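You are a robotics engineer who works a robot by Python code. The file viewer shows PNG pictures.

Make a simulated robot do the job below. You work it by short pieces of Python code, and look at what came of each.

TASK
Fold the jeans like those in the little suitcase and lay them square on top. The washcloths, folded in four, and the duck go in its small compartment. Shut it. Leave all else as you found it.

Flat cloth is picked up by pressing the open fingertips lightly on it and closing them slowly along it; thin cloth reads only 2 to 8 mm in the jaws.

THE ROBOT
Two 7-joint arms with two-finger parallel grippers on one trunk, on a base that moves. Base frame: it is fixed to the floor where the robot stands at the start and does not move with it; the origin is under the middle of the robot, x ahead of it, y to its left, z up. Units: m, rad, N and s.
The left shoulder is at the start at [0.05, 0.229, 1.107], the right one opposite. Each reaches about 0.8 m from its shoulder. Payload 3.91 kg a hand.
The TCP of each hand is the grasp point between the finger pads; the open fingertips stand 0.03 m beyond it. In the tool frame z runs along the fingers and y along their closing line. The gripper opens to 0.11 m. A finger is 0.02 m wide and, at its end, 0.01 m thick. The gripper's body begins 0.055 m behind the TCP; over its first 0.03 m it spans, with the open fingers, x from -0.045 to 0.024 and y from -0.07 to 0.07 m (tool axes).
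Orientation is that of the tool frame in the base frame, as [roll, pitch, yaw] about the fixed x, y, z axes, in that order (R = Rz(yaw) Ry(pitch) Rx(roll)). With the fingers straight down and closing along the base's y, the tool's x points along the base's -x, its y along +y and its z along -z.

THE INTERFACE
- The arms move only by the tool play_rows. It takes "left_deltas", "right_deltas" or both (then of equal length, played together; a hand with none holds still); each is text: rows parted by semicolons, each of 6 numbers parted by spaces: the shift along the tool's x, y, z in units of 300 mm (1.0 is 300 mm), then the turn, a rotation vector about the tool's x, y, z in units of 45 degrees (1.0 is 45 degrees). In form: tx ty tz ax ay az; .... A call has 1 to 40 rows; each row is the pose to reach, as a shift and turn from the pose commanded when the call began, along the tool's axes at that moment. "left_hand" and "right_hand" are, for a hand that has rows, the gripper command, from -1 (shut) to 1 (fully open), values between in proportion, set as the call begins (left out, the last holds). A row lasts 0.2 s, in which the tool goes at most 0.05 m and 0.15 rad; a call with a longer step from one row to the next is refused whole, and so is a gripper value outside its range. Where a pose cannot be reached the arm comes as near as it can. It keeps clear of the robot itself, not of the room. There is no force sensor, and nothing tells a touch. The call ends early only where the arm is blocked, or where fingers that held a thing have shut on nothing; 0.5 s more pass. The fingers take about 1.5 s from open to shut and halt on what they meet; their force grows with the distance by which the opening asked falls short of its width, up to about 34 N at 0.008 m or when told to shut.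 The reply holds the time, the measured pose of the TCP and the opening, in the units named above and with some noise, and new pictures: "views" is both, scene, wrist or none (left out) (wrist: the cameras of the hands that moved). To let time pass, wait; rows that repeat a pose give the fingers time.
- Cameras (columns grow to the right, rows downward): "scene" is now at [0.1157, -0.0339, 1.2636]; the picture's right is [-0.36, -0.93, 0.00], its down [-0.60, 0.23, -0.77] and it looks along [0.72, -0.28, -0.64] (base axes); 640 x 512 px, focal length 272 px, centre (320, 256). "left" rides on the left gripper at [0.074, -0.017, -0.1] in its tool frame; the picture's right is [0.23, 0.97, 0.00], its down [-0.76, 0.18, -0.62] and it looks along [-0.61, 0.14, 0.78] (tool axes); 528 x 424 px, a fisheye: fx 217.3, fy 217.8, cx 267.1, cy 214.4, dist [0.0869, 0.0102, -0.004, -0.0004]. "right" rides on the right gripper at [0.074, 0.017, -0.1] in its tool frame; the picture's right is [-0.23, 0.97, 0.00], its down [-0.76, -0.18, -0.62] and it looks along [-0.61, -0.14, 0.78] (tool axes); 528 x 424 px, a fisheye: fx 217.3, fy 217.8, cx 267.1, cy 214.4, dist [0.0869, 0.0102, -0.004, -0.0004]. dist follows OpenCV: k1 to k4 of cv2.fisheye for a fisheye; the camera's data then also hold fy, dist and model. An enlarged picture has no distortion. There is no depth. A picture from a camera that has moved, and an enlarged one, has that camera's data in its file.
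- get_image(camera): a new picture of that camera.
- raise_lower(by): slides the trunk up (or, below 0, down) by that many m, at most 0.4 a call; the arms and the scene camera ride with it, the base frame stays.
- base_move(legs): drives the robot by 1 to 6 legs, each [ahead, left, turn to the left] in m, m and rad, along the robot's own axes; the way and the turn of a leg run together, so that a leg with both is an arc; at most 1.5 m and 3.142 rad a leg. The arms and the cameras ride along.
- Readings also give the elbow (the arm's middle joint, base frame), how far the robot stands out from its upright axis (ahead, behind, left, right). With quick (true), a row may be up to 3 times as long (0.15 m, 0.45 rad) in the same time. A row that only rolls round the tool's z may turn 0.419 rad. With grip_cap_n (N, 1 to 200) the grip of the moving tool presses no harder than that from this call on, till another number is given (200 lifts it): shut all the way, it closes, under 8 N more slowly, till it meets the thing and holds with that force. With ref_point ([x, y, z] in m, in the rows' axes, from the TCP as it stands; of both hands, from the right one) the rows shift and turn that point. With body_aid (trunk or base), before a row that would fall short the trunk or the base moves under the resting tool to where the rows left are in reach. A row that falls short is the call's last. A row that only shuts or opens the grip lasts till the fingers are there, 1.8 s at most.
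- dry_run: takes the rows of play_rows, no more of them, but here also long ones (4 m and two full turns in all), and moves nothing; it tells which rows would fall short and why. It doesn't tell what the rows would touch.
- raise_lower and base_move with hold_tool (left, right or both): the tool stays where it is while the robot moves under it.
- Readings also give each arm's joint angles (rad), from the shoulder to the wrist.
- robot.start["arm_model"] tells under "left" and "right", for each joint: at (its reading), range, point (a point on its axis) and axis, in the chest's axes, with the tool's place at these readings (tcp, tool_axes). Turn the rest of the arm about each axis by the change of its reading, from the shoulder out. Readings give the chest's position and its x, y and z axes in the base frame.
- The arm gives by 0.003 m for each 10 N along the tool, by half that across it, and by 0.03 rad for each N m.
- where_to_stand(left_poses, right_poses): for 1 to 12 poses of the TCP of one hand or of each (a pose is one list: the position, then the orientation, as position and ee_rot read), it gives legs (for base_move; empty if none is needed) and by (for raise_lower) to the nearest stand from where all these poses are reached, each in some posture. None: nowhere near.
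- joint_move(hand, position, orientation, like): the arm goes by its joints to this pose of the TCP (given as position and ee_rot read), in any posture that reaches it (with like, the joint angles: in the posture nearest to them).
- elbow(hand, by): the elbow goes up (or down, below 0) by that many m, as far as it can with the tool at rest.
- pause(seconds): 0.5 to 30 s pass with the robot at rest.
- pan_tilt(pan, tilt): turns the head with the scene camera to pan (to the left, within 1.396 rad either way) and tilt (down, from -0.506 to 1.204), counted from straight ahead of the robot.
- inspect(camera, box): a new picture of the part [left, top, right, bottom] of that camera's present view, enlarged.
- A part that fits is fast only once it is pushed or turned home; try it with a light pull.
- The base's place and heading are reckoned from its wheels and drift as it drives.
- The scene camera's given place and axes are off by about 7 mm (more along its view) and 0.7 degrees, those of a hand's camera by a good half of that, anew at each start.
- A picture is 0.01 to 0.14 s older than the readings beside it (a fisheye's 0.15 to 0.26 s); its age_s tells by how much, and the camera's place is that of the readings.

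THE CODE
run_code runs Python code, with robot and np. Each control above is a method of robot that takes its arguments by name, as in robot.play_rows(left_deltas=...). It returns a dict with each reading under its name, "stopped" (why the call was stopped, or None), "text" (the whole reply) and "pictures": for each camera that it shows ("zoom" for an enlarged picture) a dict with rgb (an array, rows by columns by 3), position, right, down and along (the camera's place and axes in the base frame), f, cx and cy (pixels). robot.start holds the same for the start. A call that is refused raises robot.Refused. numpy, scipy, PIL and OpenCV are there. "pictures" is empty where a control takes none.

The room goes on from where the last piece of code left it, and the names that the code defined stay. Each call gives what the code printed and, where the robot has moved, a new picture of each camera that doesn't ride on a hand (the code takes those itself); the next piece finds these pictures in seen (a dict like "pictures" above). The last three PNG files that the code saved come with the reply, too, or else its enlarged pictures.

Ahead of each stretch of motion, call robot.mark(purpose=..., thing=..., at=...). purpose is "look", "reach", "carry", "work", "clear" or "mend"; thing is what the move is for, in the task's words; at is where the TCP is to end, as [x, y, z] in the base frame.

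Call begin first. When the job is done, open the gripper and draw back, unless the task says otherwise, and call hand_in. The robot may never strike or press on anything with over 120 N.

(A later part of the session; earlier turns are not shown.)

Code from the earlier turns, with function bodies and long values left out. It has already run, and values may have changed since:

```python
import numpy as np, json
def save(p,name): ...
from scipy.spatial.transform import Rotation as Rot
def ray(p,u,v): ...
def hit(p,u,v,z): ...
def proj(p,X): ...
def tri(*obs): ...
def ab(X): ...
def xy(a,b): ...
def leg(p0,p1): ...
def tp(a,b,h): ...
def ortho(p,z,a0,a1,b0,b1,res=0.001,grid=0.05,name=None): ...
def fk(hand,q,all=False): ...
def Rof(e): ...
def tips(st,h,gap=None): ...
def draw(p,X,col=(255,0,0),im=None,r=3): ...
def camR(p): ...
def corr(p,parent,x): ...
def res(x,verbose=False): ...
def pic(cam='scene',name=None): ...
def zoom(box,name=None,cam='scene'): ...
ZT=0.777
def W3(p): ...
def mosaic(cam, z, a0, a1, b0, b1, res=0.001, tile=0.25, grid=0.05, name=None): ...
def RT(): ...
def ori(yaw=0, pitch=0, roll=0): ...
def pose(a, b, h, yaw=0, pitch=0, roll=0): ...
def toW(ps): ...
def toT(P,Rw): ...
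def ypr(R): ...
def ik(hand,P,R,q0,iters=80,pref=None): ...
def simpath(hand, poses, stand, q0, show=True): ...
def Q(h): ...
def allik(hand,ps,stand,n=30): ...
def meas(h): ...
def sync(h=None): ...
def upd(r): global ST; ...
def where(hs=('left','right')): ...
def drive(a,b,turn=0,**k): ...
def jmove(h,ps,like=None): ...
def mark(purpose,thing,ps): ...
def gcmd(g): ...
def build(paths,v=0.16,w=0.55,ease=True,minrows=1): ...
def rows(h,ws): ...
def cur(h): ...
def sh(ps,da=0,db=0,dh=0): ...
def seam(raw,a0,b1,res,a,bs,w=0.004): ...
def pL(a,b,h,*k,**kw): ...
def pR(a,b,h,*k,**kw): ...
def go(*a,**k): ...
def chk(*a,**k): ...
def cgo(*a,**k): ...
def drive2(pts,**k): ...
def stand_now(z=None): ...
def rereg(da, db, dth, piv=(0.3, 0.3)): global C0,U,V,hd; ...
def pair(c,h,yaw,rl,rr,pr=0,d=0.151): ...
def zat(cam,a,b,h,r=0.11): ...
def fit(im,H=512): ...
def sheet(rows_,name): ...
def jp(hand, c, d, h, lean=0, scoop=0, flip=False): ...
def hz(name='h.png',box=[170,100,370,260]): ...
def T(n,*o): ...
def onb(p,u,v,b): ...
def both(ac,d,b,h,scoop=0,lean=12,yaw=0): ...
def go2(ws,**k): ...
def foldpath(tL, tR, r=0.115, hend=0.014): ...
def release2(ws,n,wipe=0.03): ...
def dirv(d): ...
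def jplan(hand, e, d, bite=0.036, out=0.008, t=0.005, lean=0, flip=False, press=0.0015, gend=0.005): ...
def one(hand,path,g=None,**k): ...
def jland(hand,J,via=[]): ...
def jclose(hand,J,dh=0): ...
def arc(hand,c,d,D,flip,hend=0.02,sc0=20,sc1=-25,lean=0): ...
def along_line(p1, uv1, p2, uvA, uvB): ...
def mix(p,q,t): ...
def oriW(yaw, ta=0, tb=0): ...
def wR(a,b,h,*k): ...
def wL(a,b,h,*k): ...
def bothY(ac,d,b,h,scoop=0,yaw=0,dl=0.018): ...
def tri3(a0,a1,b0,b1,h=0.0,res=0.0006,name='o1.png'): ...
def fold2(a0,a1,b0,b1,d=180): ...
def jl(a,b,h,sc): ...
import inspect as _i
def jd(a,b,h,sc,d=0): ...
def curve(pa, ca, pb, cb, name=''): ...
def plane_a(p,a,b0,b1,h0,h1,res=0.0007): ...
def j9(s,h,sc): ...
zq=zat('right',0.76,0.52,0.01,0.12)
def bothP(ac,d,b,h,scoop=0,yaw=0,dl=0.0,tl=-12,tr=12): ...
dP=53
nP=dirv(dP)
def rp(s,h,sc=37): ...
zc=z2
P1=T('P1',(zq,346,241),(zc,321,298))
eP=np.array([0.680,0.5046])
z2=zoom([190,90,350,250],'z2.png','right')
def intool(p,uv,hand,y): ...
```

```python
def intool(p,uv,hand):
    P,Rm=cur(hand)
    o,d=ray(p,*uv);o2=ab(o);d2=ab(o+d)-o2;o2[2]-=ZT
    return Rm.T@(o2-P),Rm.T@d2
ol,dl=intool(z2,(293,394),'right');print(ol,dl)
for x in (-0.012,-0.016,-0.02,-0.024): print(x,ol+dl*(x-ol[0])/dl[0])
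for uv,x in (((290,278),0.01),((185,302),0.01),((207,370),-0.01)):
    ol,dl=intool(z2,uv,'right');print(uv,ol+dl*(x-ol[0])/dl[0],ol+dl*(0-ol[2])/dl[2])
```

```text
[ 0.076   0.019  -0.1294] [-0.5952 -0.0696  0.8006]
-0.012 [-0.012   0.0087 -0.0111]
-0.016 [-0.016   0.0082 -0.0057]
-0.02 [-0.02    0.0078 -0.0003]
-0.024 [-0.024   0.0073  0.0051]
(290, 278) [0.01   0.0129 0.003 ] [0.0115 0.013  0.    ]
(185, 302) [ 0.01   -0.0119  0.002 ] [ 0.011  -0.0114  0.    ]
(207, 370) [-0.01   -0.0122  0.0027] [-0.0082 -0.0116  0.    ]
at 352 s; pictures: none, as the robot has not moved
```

```python
e2=eP+0.004*nP-0.004*dirv(dP-90)
J=jplan('right',e2,dP,bite=0.032,out=0.008,t=0.005,lean=28)
o=simpath('right',[j[1] for j in J],stand_now(),Q('right'))
J=jplan('right',e2,dP,bite=0.032,out=0.008,t=0.005,lean=35)
o=simpath('right',[j[1] for j in J],stand_now(),Q('right'))
s0=stand_now()
J=jplan('right',e2,dP,bite=0.032,out=0.008,t=0.005,lean=22)
o=simpath('right',[j[1] for j in J],(s0[0],s0[1],1.06,0),Q('right'))
J=jplan('right',eP+[-0.008,0.008],20,bite=0.034,out=0.008,t=0.005,lean=22)
o=simpath('right',[j[1] for j in J],stand_now(),Q('right'))
```

```text
r [ 0.6865  0.5199 -0.0048] [53. 28. -6.] err 0.0002 [ 1.28  0.29 -1.53  0.68  1.62 -0.87 -0.6 ] elb [0.85 0.16 0.26]
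r [ 0.6925  0.5279 -0.0046] [ 53.  28. -10.] err 0.0000 [ 1.29  0.3  -1.56  0.72  1.54 -0.81 -0.5 ] elb [0.85 0.16 0.26]
r [ 0.697   0.5338 -0.0034] [ 53.  28. -14.] err 0.0000 [ 1.3   0.31 -1.6   0.76  1.45 -0.76 -0.39] elb [0.86 0.16 0.27]
r [ 0.6865  0.5199 -0.0038] [53. 35. -6.] err 0.0000 [ 1.25  0.37 -1.51  0.79  1.68 -0.75 -0.62] elb [0.87 0.15 0.25]
r [ 0.6925  0.5279 -0.0035] [ 53.  35. -10.] err 0.0000 [ 1.26  0.38 -1.55  0.82  1.58 -0.68 -0.51] elb [0.88 0.15 0.26]
r [ 0.697   0.5338 -0.0024] [ 53.  35. -14.] err 0.0000 [ 1.27  0.39 -1.6   0.86  1.48 -0.63 -0.38] elb [0.88 0.15 0.26]
r [ 0.6865  0.5199 -0.0058] [53. 22. -6.] err 0.0000 [ 1.42  0.28 -1.55  0.7   1.59 -1.06 -0.51] elb [0.84 0.17 0.24]
r [ 0.6925  0.5279 -0.0055] [ 53.  22. -10.] err 0.0000 [ 1.42  0.29 -1.58  0.75  1.52 -1.01 -0.43] elb [0.85 0.17 0.24]
r [ 0.697   0.5338 -0.0044] [ 53.  22. -14.] err 0.0000 [ 1.43  0.3  -1.61  0.79  1.44 -0.97 -0.35] elb [0.85 0.17 0.24]
r [ 0.6843  0.5171 -0.0058] [20. 22. -5.] err 0.0000 [ 1.33  0.2  -1.63  0.72  1.3  -0.97  0.28] elb [0.82 0.17 0.27]
r [ 0.6942  0.5207 -0.0055] [ 20.  22. -10.] err 0.0000 [ 1.34  0.19 -1.66  0.72  1.23 -0.98  0.34] elb [0.82 0.17 0.27]
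r [ 0.7017  0.5234 -0.0043] [ 20.  22. -14.] err 0.0000 [ 1.34  0.18 -1.69  0.71  1.17 -1.    0.4 ] elb [0.81 0.17 0.27]
at 352 s; pictures: none, as the robot has not moved
```

```python
J=jplan('right',e2,47,bite=0.032,out=0.008,t=0.005,lean=22)
one('right',[sh(J[0][1],dh=0.016),J[0][1]],J[0][0],v=[0.06,0.04],w=0.68);where(['right'])
one('right',[J[1][1]],J[1][0],v=0.04);where(['right'])
z2=zoom([190,90,350,250],'z2.png','right')
```

```text
right tip [ 0.6884  0.5184 -0.0058] ypr [47.2 21.9 -5.8] gap 0.0398 | off cmd mm [ 0.9 -0.7 -0. ] rot [ 0.  -0.1  0.2] q [ 1.3   0.22 -1.51  0.61  1.49 -0.96 -0.44]
chest [ 0.5495 -0.1756  1.1232] turn -0.1 t 354.0
right tip [ 0.6944  0.526  -0.0052] ypr [47.2 22.2 -9.9] gap 0.0200 | off cmd mm [ 0.1 -0.5  0.3] rot [-0.   0.2  0.2] q [ 1.3   0.23 -1.55  0.65  1.42 -0.92 -0.35]
chest [ 0.5494 -0.1757  1.1232] turn -0.1 t 354.6
at 355 s; pictures: scene, z2.png
```

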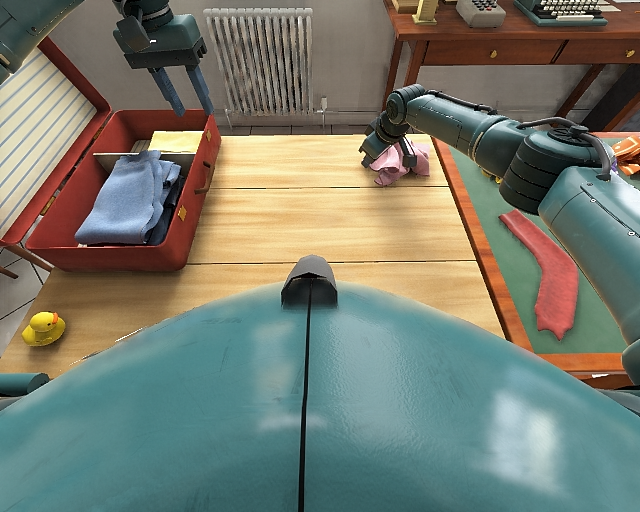

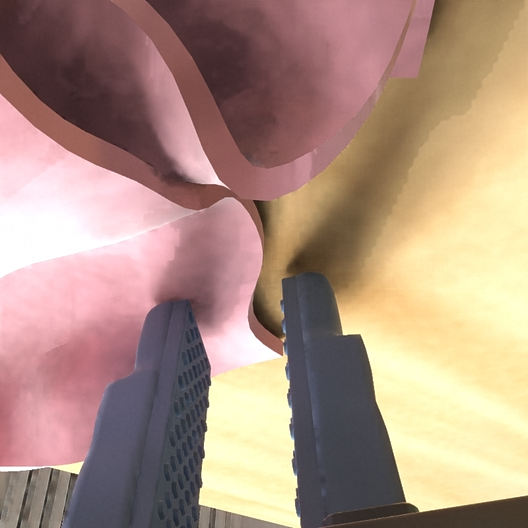

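```python
one('right',[sh(J[2][1],dh=-0.0015)],0.0,v=0.04,hold=2);where(['right'])
z2=zoom([190,90,350,250],'z2.png','right')
```

```text
right tip [ 0.6998  0.5321 -0.0051] ypr [ 47.1  22.1 -14. ] gap 0.0034 | off cmd mm [0.4 0.3 0.8] rot [0.  0.1 0.1] q [ 1.33  0.23 -1.64  0.68  1.39 -0.87 -0.26]
chest [ 0.5495 -0.1758  1.123 ] turn -0.1 t 355.6
at 356 s; pictures: scene, z2.png
```

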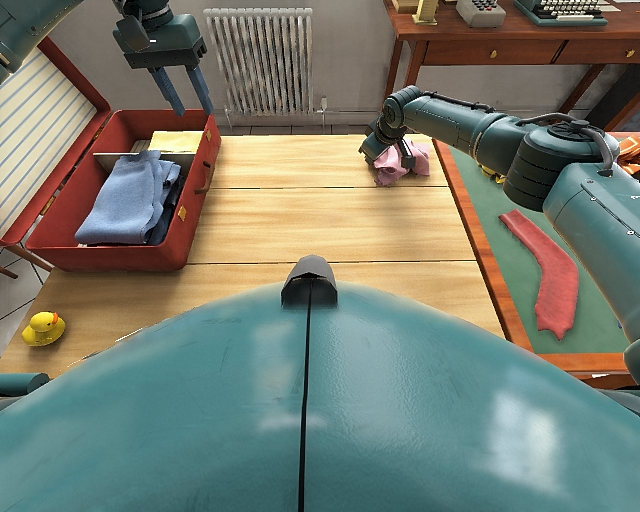

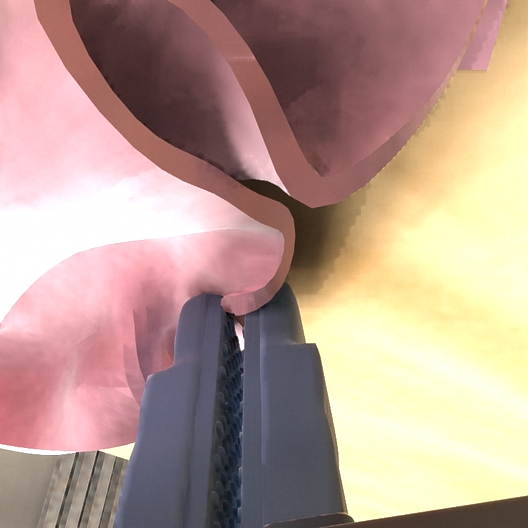

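```python
R=[jp('right',(0.698,0.528),47,0.045,22,14),wR(0.675,0.48,0.15,10,12,20),wR(0.625,0.43,0.27,-42,14,15),wR(0.57,0.40,0.345,-88,15,10)]
L=[jd(0.33,0.41,0.21,5,-8),pL(0.335,0.41,0.205,-40,10),pL(0.345,0.405,0.195,-70,32),pL(0.36,0.40,0.175,-90,58)]
mark('carry','pink washcloth',R[-1])
cgo(L,R,v=[0.05,0.13,0.15,0.15]);where()
z1=zat('scene',0.55,0.40,0.15,0.14);save(z1,'z.png');pl=pic('left','l.png');pr=pic('right','r.png')
```

```text
left tip [0.3599 0.3998 0.17  ] ypr [-90.2  58.2   0.2] gap 0.0452 | off cmd mm [-0.1 -0.2 -0. ] rot [ 0.1 -0.2 -0. ] q [ 1.14  0.72 -0.93  1.05  2.11 -1.47 -1.36]
right tip [0.5708 0.3992 0.3341] ypr [-85.1 -14.4  11. ] gap 0.0028 | off cmd mm [ 0.8 -0.8  0.1] rot [ 0.2 -0.   0.2] q [ 1.88  0.23 -1.43  1.05  1.78 -1.59  2.38]
chest [ 0.5496 -0.1757  1.1235] turn -0.1 t 361.2
at 362 s; pictures: scene, z.png, l.png, r.png
```

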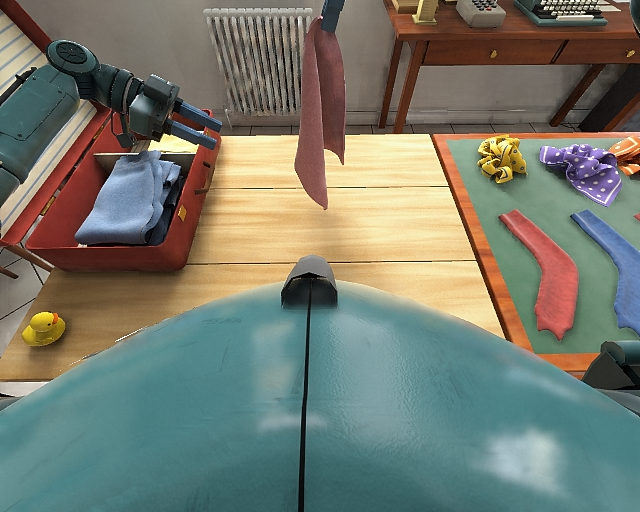

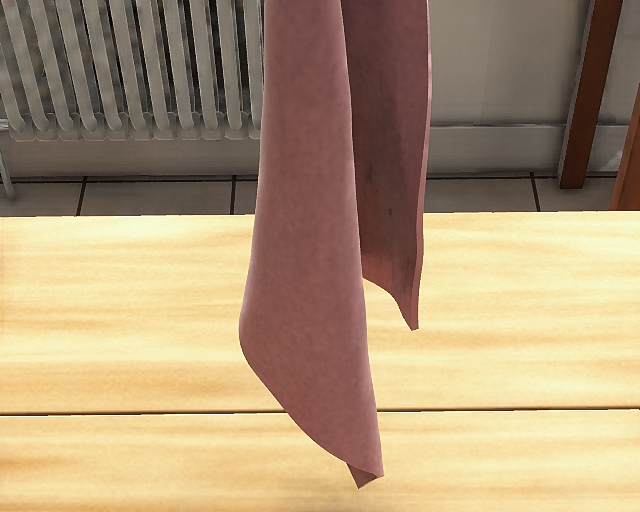

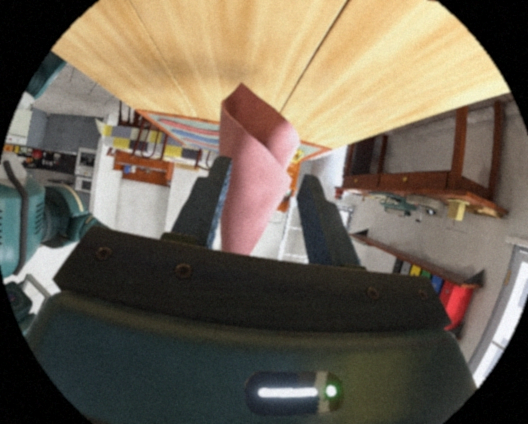

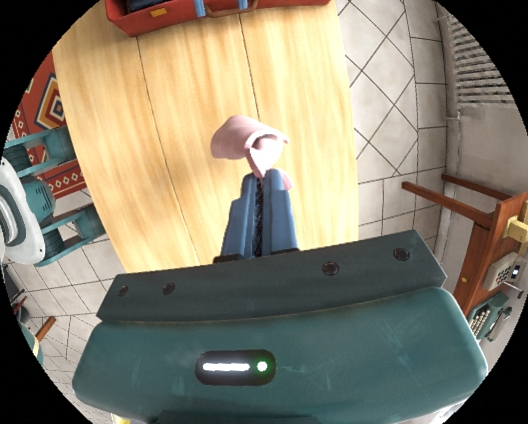

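```python
zl=zoom([190,60,340,260],'z2.png','left');zr=zoom([195,95,315,205],'z3.png','right');zs=zoom([260,0,380,110],'z.png')
```

```text
at 365 s; pictures: z2.png, z3.png, z.png
```

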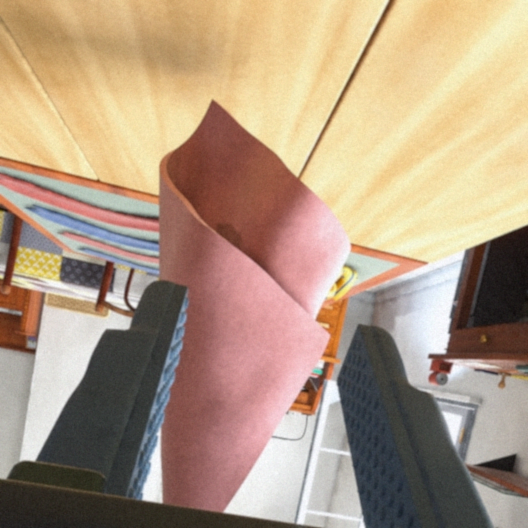

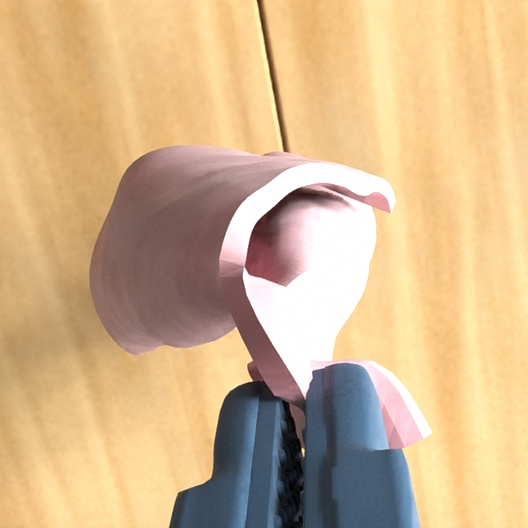

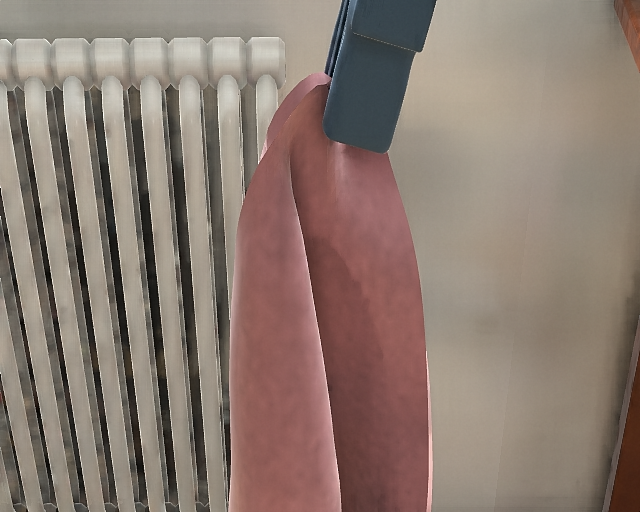

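```python
c2=T('P2',(zl,330,331),(zr,391,210));T('P3',(zl,213,100),(z1,360,488));T('P4',(zr,430,432),(z1,415,330))
curve(zl,[(300,385),(270,440),(240,490)],zr,[(391,210),(385,187),(360,175),(330,170),(295,172),(260,195),(235,230)],'edge up')
curve(zl,[(300,305),(260,265),(215,228),(170,180)],z1,[(262,150),(255,230),(243,300),(243,350),(290,415),(340,458),(383,476)],'edge low')
print(cur('right')[0])
```

```text
P2 [0.5495 0.4601 0.1477] [0.0021, 0.0021]
P3 [0.5723 0.3574 0.0139] [0.0033, 0.0033]
P4 [0.6367 0.4756 0.0475] [0.0286, 0.0286]
edge up (300, 385) [0.5398 0.4478 0.1866] 0.0 [380. 184.]
edge up (270, 440) [0.5352 0.4348 0.2249] 0.0 [358. 175.]
edge up (240, 490) [0.5326 0.4216 0.2598] 0.0 [326. 170.]
edge low (300, 305) [0.512  0.433  0.1407] 0.0003 [255. 227.]
edge low (260, 265) [0.5065 0.4056 0.1247] 0.0003 [246. 282.]
edge low (215, 228) [0.5049 0.3773 0.1107] 0.0002 [243. 338.]
edge low (170, 180) [0.5281 0.347  0.0852] 0.0001 [286. 410.]
[0.57  0.4   0.334]
at 365 s; pictures: none, as the robot has not moved
```

```python
def rz(ps,deg,pos=None): return (ps[0].copy() if pos is None else np.array(pos,float),Rot.from_euler('z',deg,degrees=True).as_matrix()@ps[1])
c0=cur('right')
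o=simpath('right',[rz(c0,50,(0.575,0.40,0.334)),rz(c0,100,(0.58,0.40,0.334))],stand_now(),Q('right'))
o=simpath('right',[wR(0.575,0.40,0.345,-38,10,5),wR(0.58,0.40,0.345,12,8,0)],stand_now(),Q('right'))
o=simpath('left',[pL(0.46,0.37,0.16,-90,72),pL(0.54,0.37,0.16,-90,72)],stand_now(),Q('left'))
```

```text
r [0.575 0.4   0.334] [-35. -14.  11.] err 0.0001 [ 1.86  0.04 -1.37  0.57  1.87 -1.83  1.29] elb [0.77 0.17 0.44]
r [0.58  0.4   0.334] [ 15. -14.  11.] err 0.0392 [ 2.05 -0.16 -2.47  0.37  2.82 -1.9   0.21] elb [0.72 0.15 0.47]
r [0.575 0.4   0.334] [-37.  -2.  11.] err 0.0000 [ 1.89  0.12 -1.43  0.86  1.76 -1.73  1.45] elb [0.8  0.17 0.45]
r [0.58  0.4   0.334] [12.  2.  8.] err 0.0001 [ 1.89  0.03 -1.42  0.67  1.77 -1.83  0.5 ] elb [0.77 0.17 0.45]
l [0.46  0.37  0.155] [-90.  72.   0.] err 0.0000 [ 0.93  0.65 -0.86  1.27  2.2  -1.21 -1.34] elb [0.15 0.09 0.2 ]
l [0.54  0.37  0.155] [-90.  72.   0.] err 0.0000 [ 0.96  0.51 -0.92  1.3   2.11 -1.08 -1.24] elb [0.18 0.11 0.2 ]
at 365 s; pictures: none, as the robot has not moved
```

```python
R=[wR(0.575,0.40,0.345,-38,10,5),wR(0.58,0.40,0.345,12,8,0)]
L=[pL(0.39,0.39,0.178,-90,60),pL(0.425,0.375,0.178,-90,63)]
mark('reach','pink washcloth',pL(0.53,0.37,0.155,-90,72))
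cgo(L,R,gl=0.04,v=0.12,w=0.55,hold=2);where()
z1=zat('scene',0.55,0.39,0.16,0.13);save(z1,'z.png');zl=zoom([170,40,370,260],'z2.png','left');zr=zoom([185,85,335,215],'z3.png','right')
```

```text
left tip [0.4251 0.3745 0.1735] ypr [-89.8  63.   -0.3] gap 0.0402 | off cmd mm [ 0.1 -0.5  0.5] rot [-0.1 -0.  -0.1] q [ 1.06  0.72 -0.92  1.28  2.14 -1.29 -1.24]
right tip [0.5806 0.3996 0.3335] ypr [11.8  1.5  7.8] gap 0.0028 | off cmd mm [ 0.6 -0.4 -0.5] rot [-0.2 -0.1 -0.1] q [ 1.88  0.02 -1.37  0.66  1.72 -1.85  0.49]
chest [ 0.5495 -0.1755  1.1227] turn -0.1 t 368.2
at 369 s; pictures: scene, z.png, z2.png, z3.png
```

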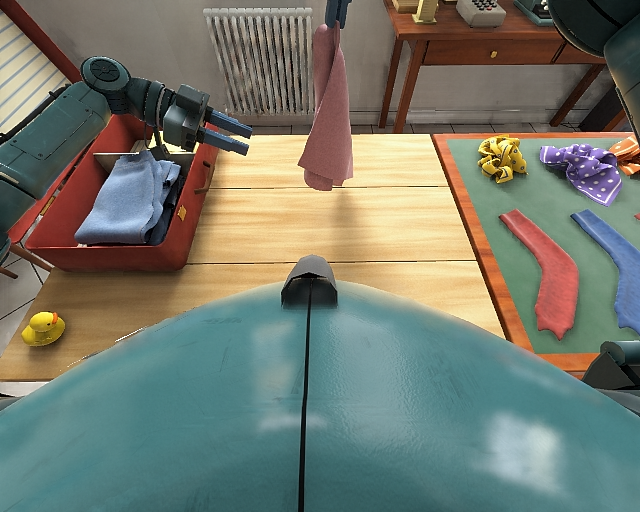

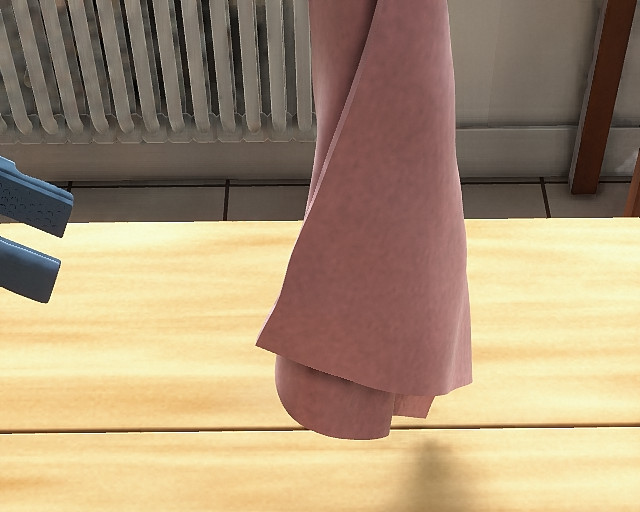

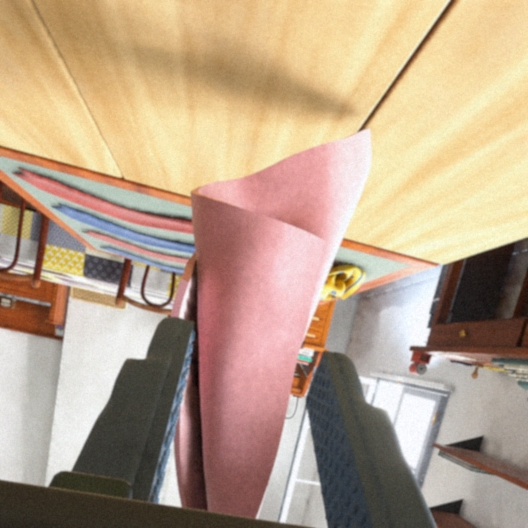

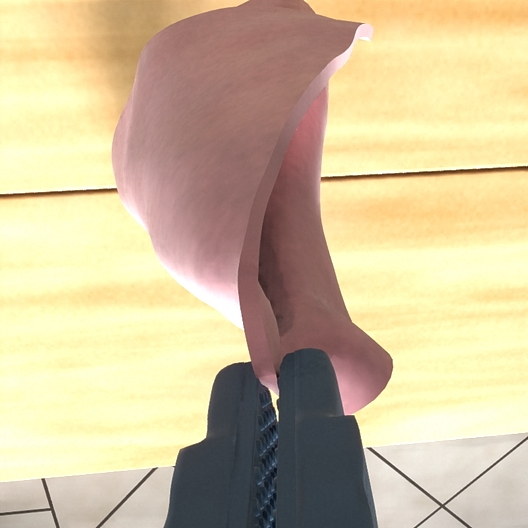

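```python
c2=T('P2',(z1,256,346),(zr,372,38))
curve(z1,[(275,305),(290,260),(310,205),(340,125),(375,10)],zr,[(372,38),(362,25),(345,50),(320,75),(295,110),(270,165),(255,225),(248,290)],'edge up')
curve(zl,[(193,192),(230,205),(270,218),(320,237)],z1,[(275,360),(282,405),(310,430),(350,440),(388,435)],'inner low')
T('P3',(zl,368,130),(z1,428,418))
print(proj(zl,[W3([c2[0],c2[1],ZT+c2[2]])]))
for uv in ((200,400),(280,430),(180,300)):
    o,d=ray(zl,*uv);o2=ab(o);d2=ab(o+d)-o2;t=(0.54-o2[0])/d2[0];print(uv,o2+t*d2-[0,0,ZT])
zz=zoom([200,60,310,170],'z3.png','right')
```

```text
P2 [0.5167 0.3509 0.1351] [0.0004, 0.0004]
edge up (275, 305) [0.528  0.3457 0.1628] 0.0 [359.  29.]
edge up (290, 260) [0.5358 0.3472 0.1856] 0.0 [351.  41.]
edge up (310, 205) [0.5454 0.3494 0.211 ] 0.0 [338.  57.]
edge up (340, 125) [0.5583 0.3512 0.245 ] 0.0 [316.  81.]
edge up (375, 10) [0.5714 0.3532 0.2876] 0.0 [291. 119.]
inner low (193, 192) [0.5629 0.3349 0.0877] 0.0 [348. 440.]
inner low (230, 205) [0.5273 0.3578 0.0997] 0.0 [280. 392.]
inner low (270, 218) [0.5246 0.3793 0.1015] 0.0002 [275. 362.]
inner low (320, 237) [0.5243 0.4014 0.0969] 0.0099 [275. 360.]
P3 [0.617  0.4428 0.0022] [0.0002, 0.0002]
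[[204.1207 268.7065]]
(200, 400) [0.54   0.3611 0.2052]
(280, 430) [0.54   0.4127 0.2141]
(180, 300) [0.54   0.3398 0.1512]
at 371 s; pictures: z3.png
```

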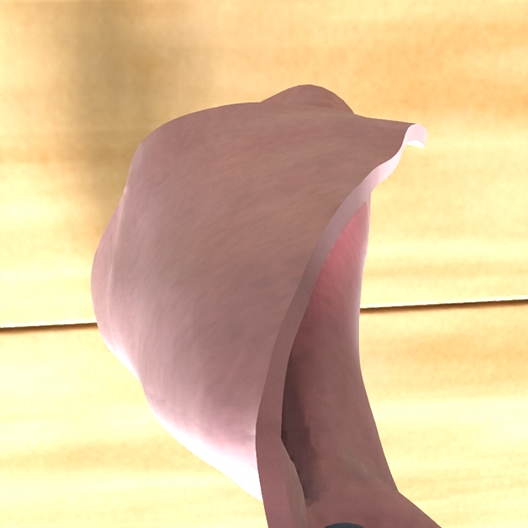

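```python
one('left',[pose(0.47,0.355,0.165,-90,67),pose(0.507,0.346,0.155,-90,70)],0.032,v=[0.1,0.06]);where(['left'])
z1=zat('scene',0.535,0.35,0.15,0.06);save(z1,'z.png');zl=zoom([200,90,340,250],'z2.png','left');zr=zoom([220,50,340,170],'z3.png','right')
```

```text
left tip [0.5068 0.3456 0.1549] ypr [-89.6  70.1  -0.5] gap 0.0322 | off cmd mm [-0.2 -0.4 -0.1] rot [-0.2 -0.1 -0. ] q [ 0.93  0.65 -0.93  1.44  2.14 -1.07 -1.21]
chest [ 0.5494 -0.1756  1.1241] turn -0.1 t 374.2
at 375 s; pictures: scene, z.png, z2.png, z3.png
```

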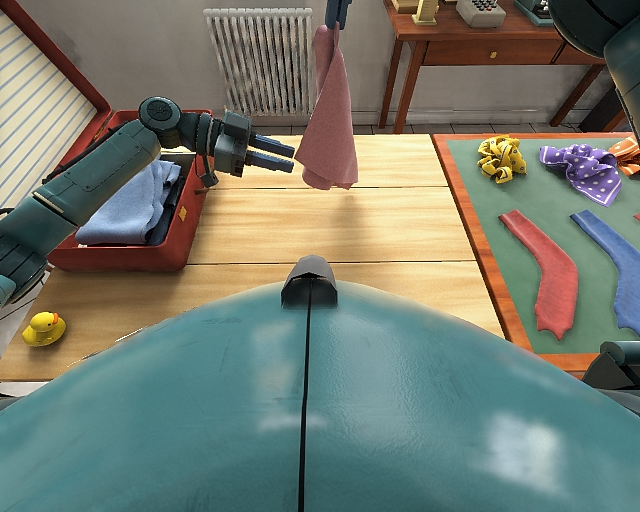

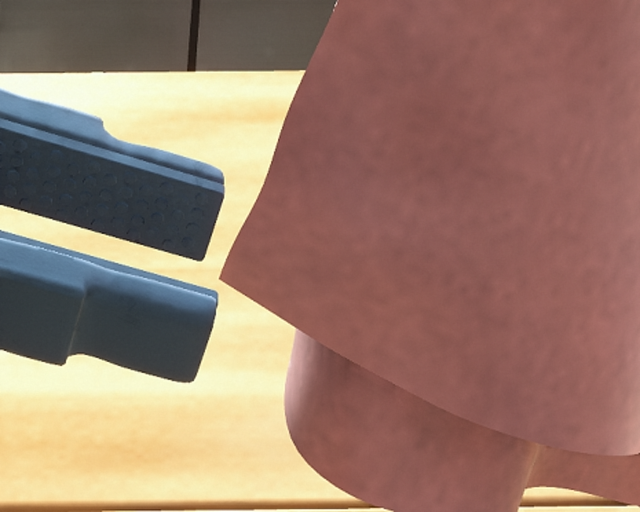

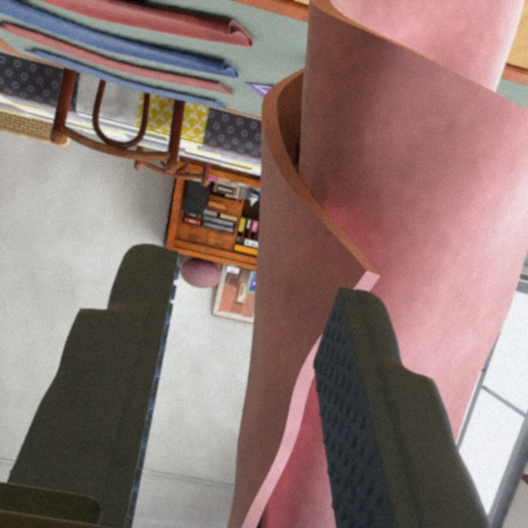

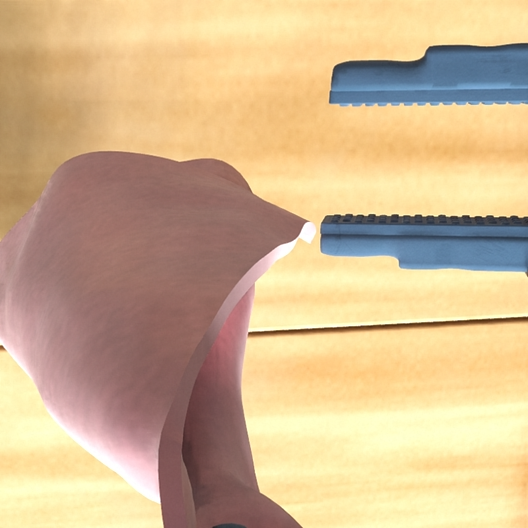

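```python
z1=zat('scene',0.535,0.35,0.15,0.06);save(z1,'z.png');zl=zoom([200,90,340,250],'z2.png','left');zr=zoom([220,50,340,170],'z3.png','right')
```

```text
at 376 s; pictures: z.png, z2.png, z3.png
```

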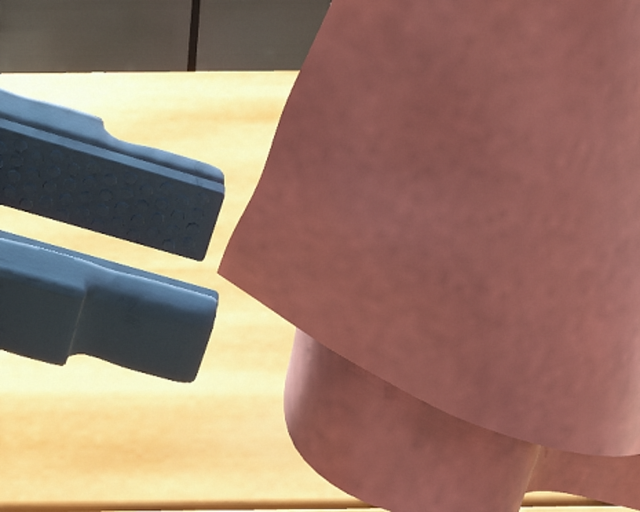

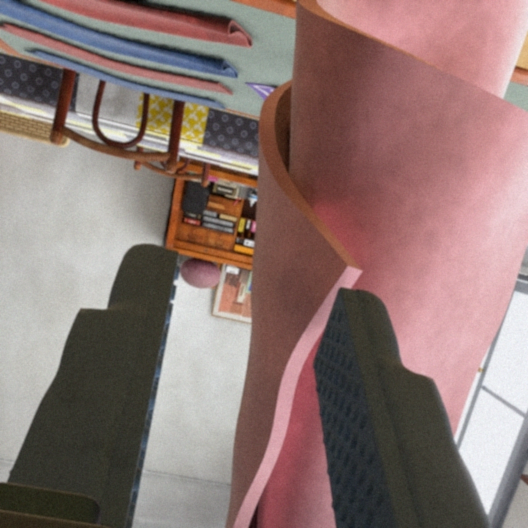

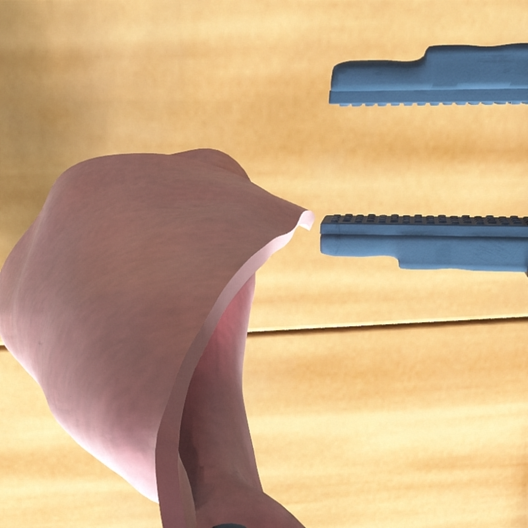

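```python
one('left',[pose(0.509,0.353,0.155,-90,70),pose(0.524,0.352,0.153,-92,70),pose(0.534,0.338,0.152,-95,70)],0.04,v=0.035);where(['left'])
z1=zat('scene',0.535,0.35,0.15,0.06);save(z1,'z.png');zl=zoom([200,90,340,250],'z2.png','left');zr=zoom([220,50,340,170],'z3.png','right')
```

```text
left tip [0.5342 0.3377 0.1519] ypr [-94.6  70.1  -0.5] gap 0.0402 | off cmd mm [ 0.2 -0.3 -0.1] rot [-0.2 -0.1 -0.1] q [ 0.95  0.57 -0.95  1.38  2.13 -1.13 -1.24]
chest [ 0.5494 -0.1756  1.1241] turn -0.1 t 377.4
at 378 s; pictures: scene, z.png, z2.png, z3.png
```

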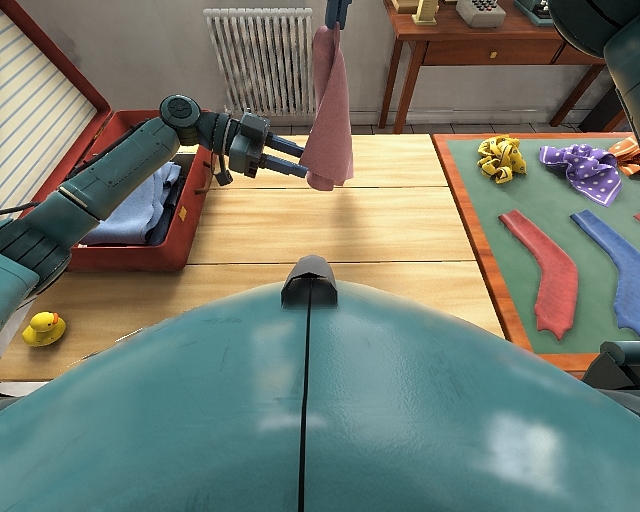

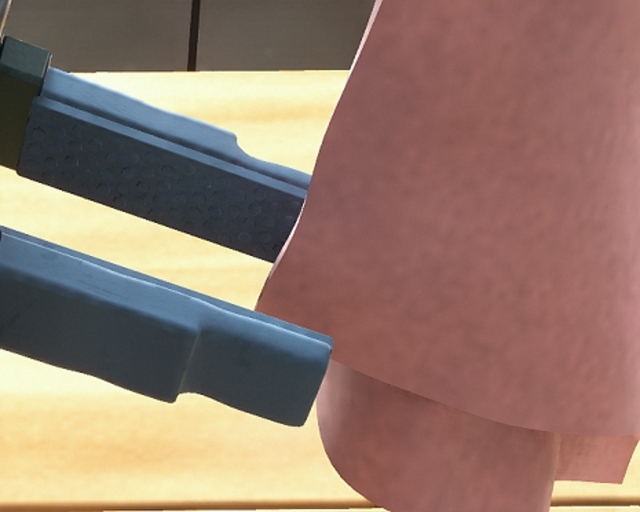

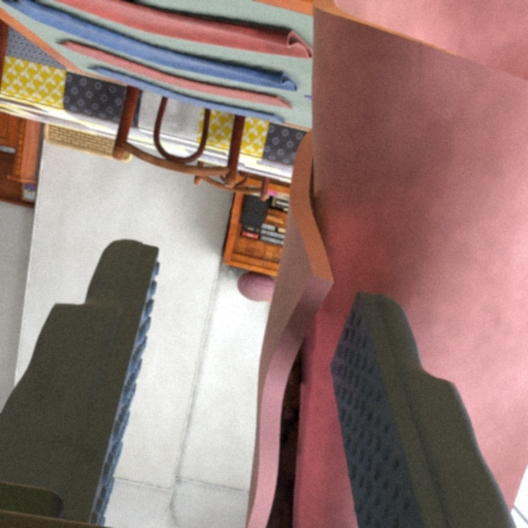

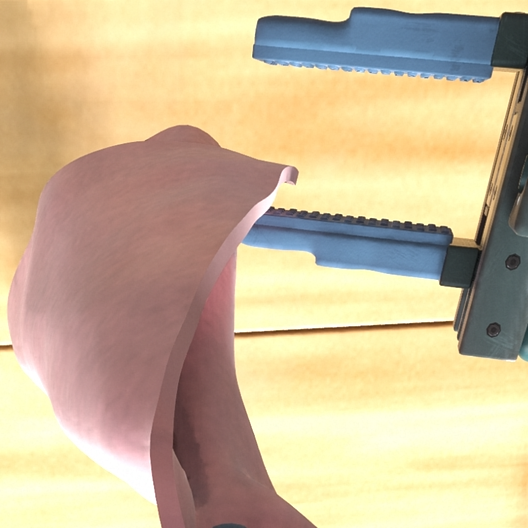

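```python
one('left',[pose(0.537,0.329,0.152,-95,70),pose(0.545,0.325,0.150,-95,70)],0.014,v=0.025)
one('left',[pose(0.547,0.325,0.1495,-95,70)],0.0,v=0.03,hold=2);where(['left'])
z1=zat('scene',0.535,0.35,0.15,0.06);save(z1,'z.png');zl=zoom([200,90,340,250],'z2.png','left');zr=zoom([200,30,340,170],'z3.png','right')
```

```text
left tip [0.5468 0.3249 0.1496] ypr [-94.7  70.1  -0.4] gap 0.0028 | off cmd mm [-0.2 -0.1  0.1] rot [-0.1 -0.1 -0. ] q [ 0.93  0.57 -0.95  1.45  2.1  -1.08 -1.21]
chest [ 0.5494 -0.1756  1.1241] turn -0.1 t 382.2
at 383 s; pictures: scene, z.png, z2.png, z3.png
```

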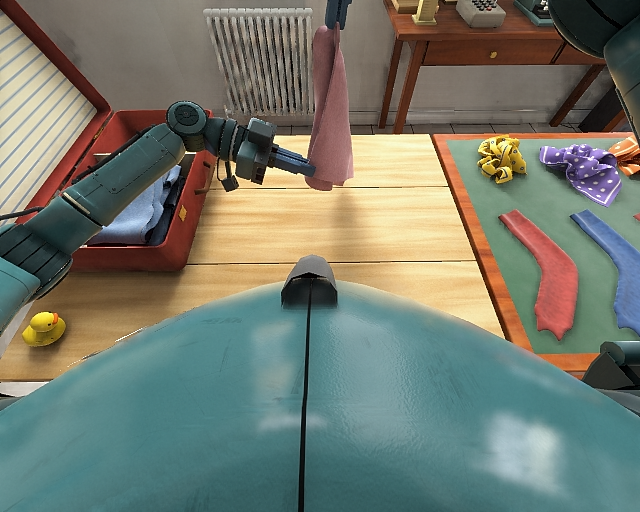

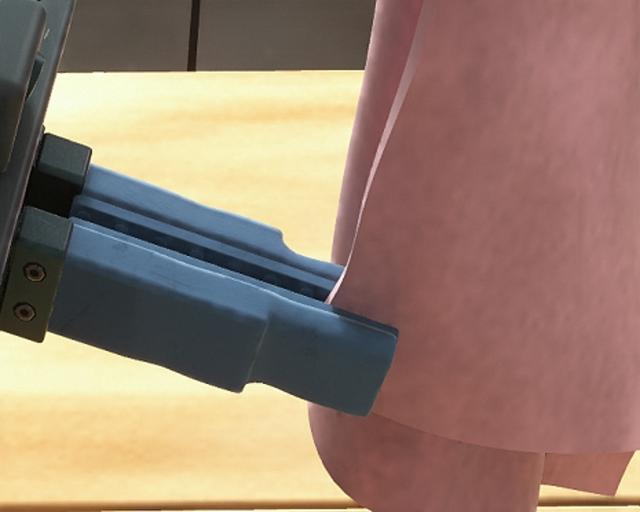

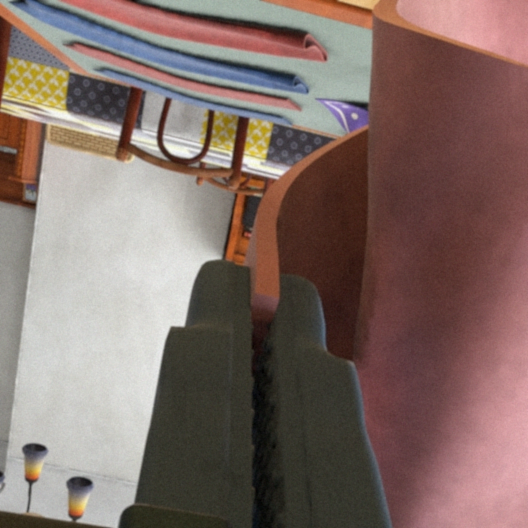

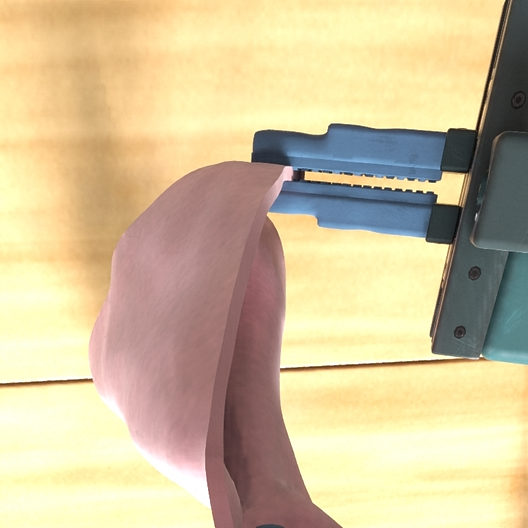

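```python
def bothQ(ac,d,b,h,scoop=0,yaw=0,dl=0.0,tl=-10,tr=3):
    u=dirv(yaw);c=np.array([ac,b]);return wL(*(c-u*d/2),h-dl,-90+yaw,tl,scoop),wR(*(c+u*d/2),h,-90+yaw,tr,scoop)
ws=[(pose(0.49,0.335,0.185,-93,55),wR(0.605,0.40,0.338,-25,8,4)),(pose(0.455,0.37,0.25,-91,32),wR(0.64,0.40,0.322,-62,6,8)),bothQ(0.55,0.212,0.40,0.295,10)]
mark('work','pink washcloth',ws[-1][0])
go2(ws,v=0.11,w=0.6);where()
z1=zoom([215,20,410,215],'z.png');hz('h.png',[150,60,390,270])
```

```text
left tip [0.4437 0.4001 0.2904] ypr [-91.7   9.9  10.2] gap 0.0028 | off cmd mm [-0.3  0.1  0.4] rot [ 0.  -0.1  0.1] q [ 1.74  0.44 -1.31  1.25  1.6  -1.68 -0.74]
right tip [0.6569 0.3994 0.2838] ypr [-89.3  -2.8  10.2] gap 0.0028 | off cmd mm [ 0.9 -0.6 -0.2] rot [ 0.2 -0.1  0.1] q [ 1.85  0.38 -1.52  1.22  1.66 -1.64  2.41]
chest [ 0.5493 -0.1754  1.1231] turn -0.1 t 386.1
at 386 s; pictures: scene, z.png, h.png
```

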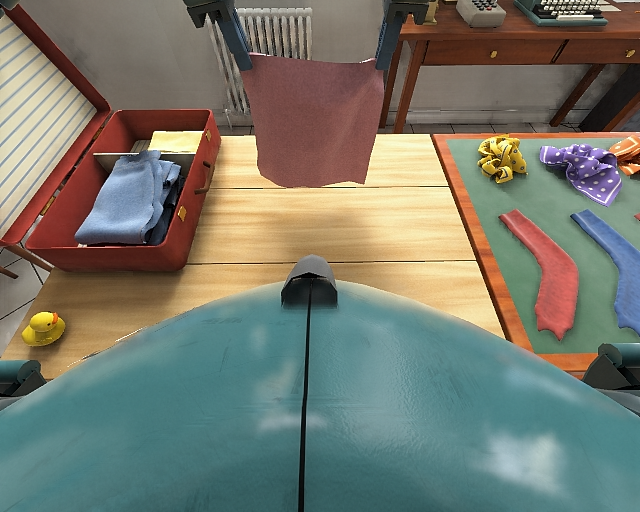

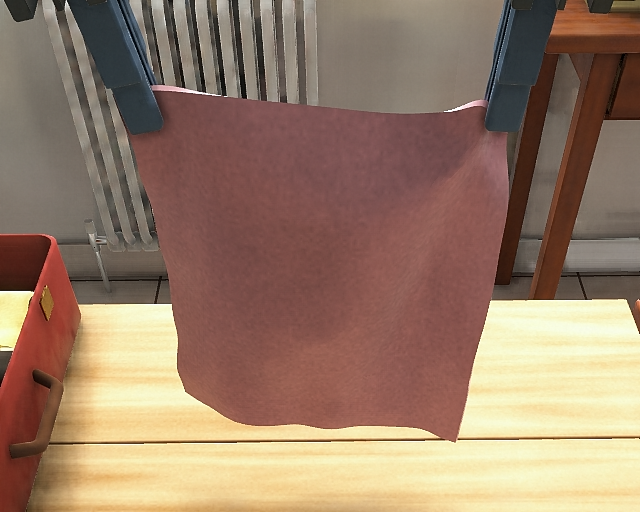

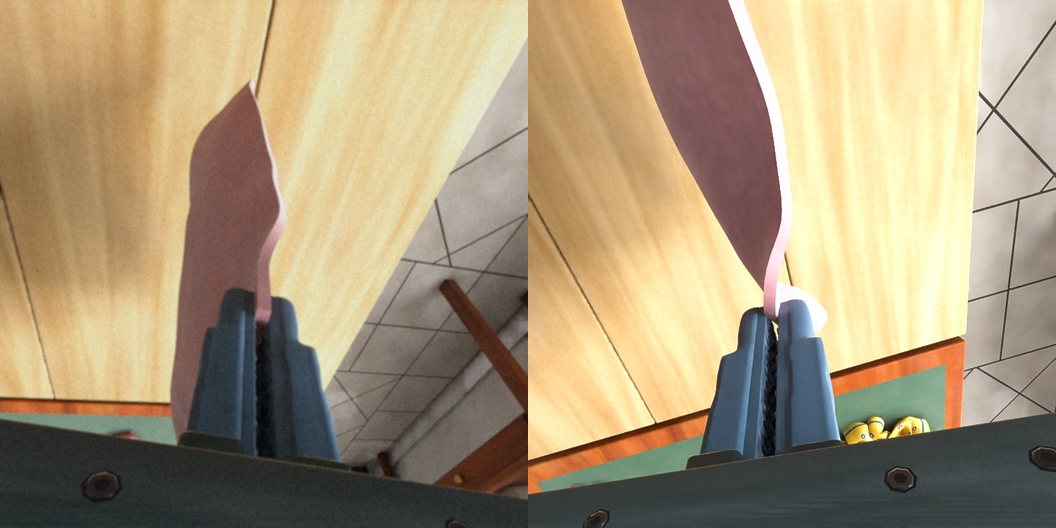

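```python
ws=[bothQ(0.55,0.221,b,h,sc) for b,h,sc in ((0.392,0.255,10),(0.337,0.218,12),(0.272,0.197,14),(0.227,0.157,14),(0.197,0.110,12))]
mark('work','pink washcloth',ws[-1][0])
go2(ws,v=0.10);where()
z1=zat('scene',0.55,0.32,0.02,0.15);save(z1,'z.png');hz('h.png',[130,40,420,280])
```

```text
left tip [0.4391 0.1965 0.105 ] ypr [-92.   10.   12.1] gap 0.0028 | off cmd mm [-0.4 -0.5  0. ] rot [-0.1 -0.2  0.1] q [ 1.38  0.84 -1.48  2.29  1.26 -1.42 -0.13]
right tip [0.6611 0.1967 0.0986] ypr [-89.1  -3.2  12.2] gap 0.0028 | off cmd mm [ 0.6 -0.3 -0.4] rot [0.2 0.3 0.3] q [ 1.18  0.7  -1.28  2.26  1.15 -1.7   3.01]
chest [ 0.5494 -0.1756  1.1225] turn -0.1 t 389.8
at 390 s; pictures: scene, z.png, h.png
```

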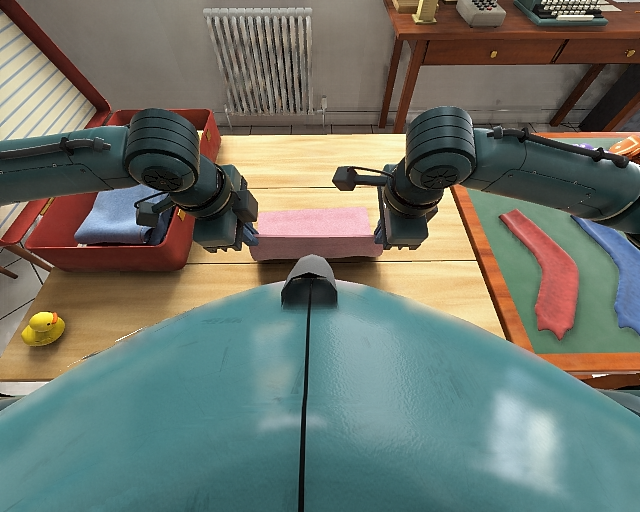

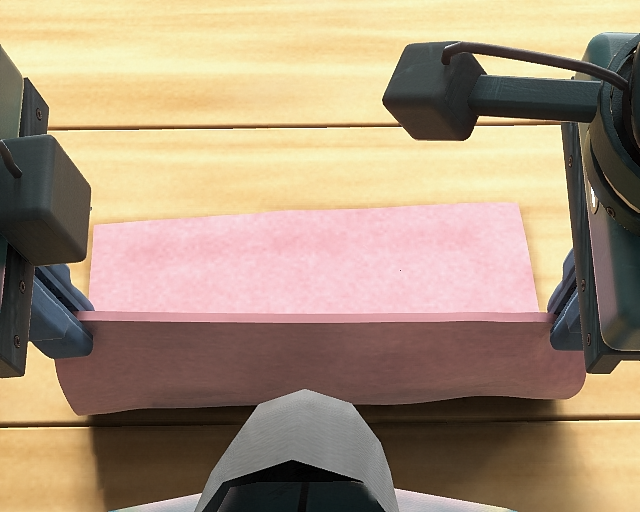

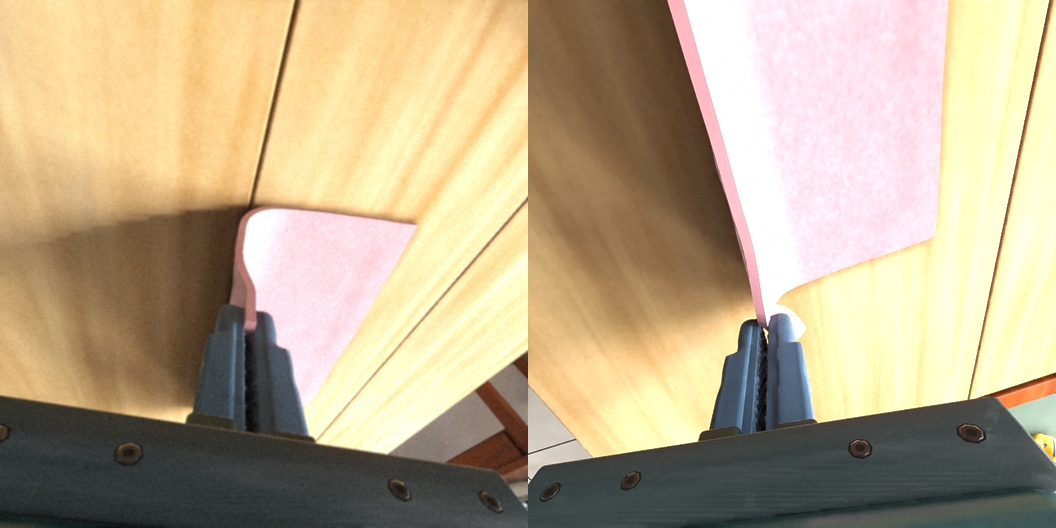

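```python
zl=zoom([130,40,420,280],None,'left');zr=zoom([130,40,420,280],None,'right')
cL=T('far-left',(z1,95,225),(zl,418,226));cR=T('far-right',(z1,518,203),(zr,934-528,238))
print(ab(hit(zl,418,226,ZT-0.003)),ab(hit(zr,406,238,ZT-0.008)),ab(hit(z1,95,225,ZT-0.004)),ab(hit(z1,518,203,ZT-0.004)))
```

```text
far-left [0.4148 0.3525 0.001 ] [0.0002, 0.0002]
far-right [0.6612 0.3375 0.0324] [0.0011, 0.0011]
[0.416  0.3559 0.774 ] [0.6732 0.3663 0.769 ] [0.4134 0.3572 0.773 ] [0.671  0.3719 0.773 ]
at 390 s; pictures: 1943_zoom.png, 1945_zoom.png
```

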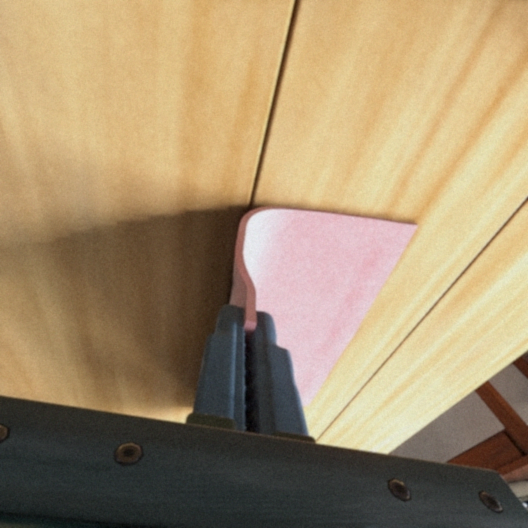

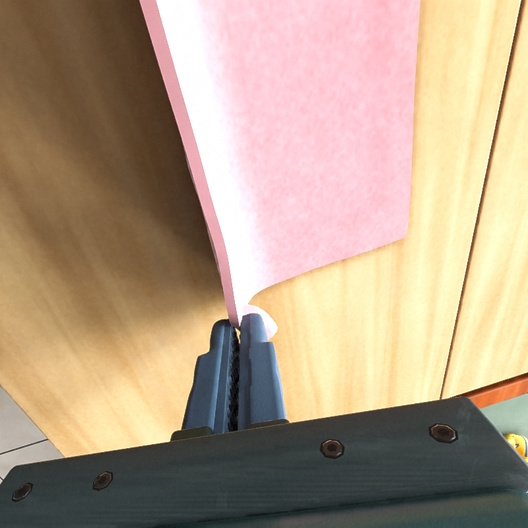

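```python
ws=[bothQ(a,0.221,b,h,sc,2.5) for a,b,h,sc in ((0.545,0.238,0.108,3),(0.542,0.294,0.088,-8),(0.5395,0.333,0.044,-17),(0.5385,0.348,0.015,-22))]
mark('work','pink washcloth',ws[-1][0])
go2(ws,v=[0.1,0.1,0.09,0.06]);where()
z1=zat('scene',0.545,0.30,0.01,0.15);save(z1,'z.png');hz('h.png',[130,40,420,280])
```

```text
left tip [0.4284 0.3428 0.0103] ypr [-83.8   8.2 -22.6] gap 0.0028 | off cmd mm [ 0.3 -0.4  0.3] rot [0.  0.1 0.1] q [ 1.29  0.31 -1.48  0.88  1.71 -1.63 -0.93]
right tip [0.6494 0.3521 0.0041] ypr [-88.7  -3.5 -21.8] gap 0.0028 | off cmd mm [ 0.5 -0.7  0.1] rot [ 0.1 -0.2  0.1] q [ 1.24  0.1  -1.3   0.66  1.42 -1.76  2.07]
chest [ 0.5494 -0.1758  1.1229] turn -0.1 t 392.7
at 393 s; pictures: scene, z.png, h.png
```

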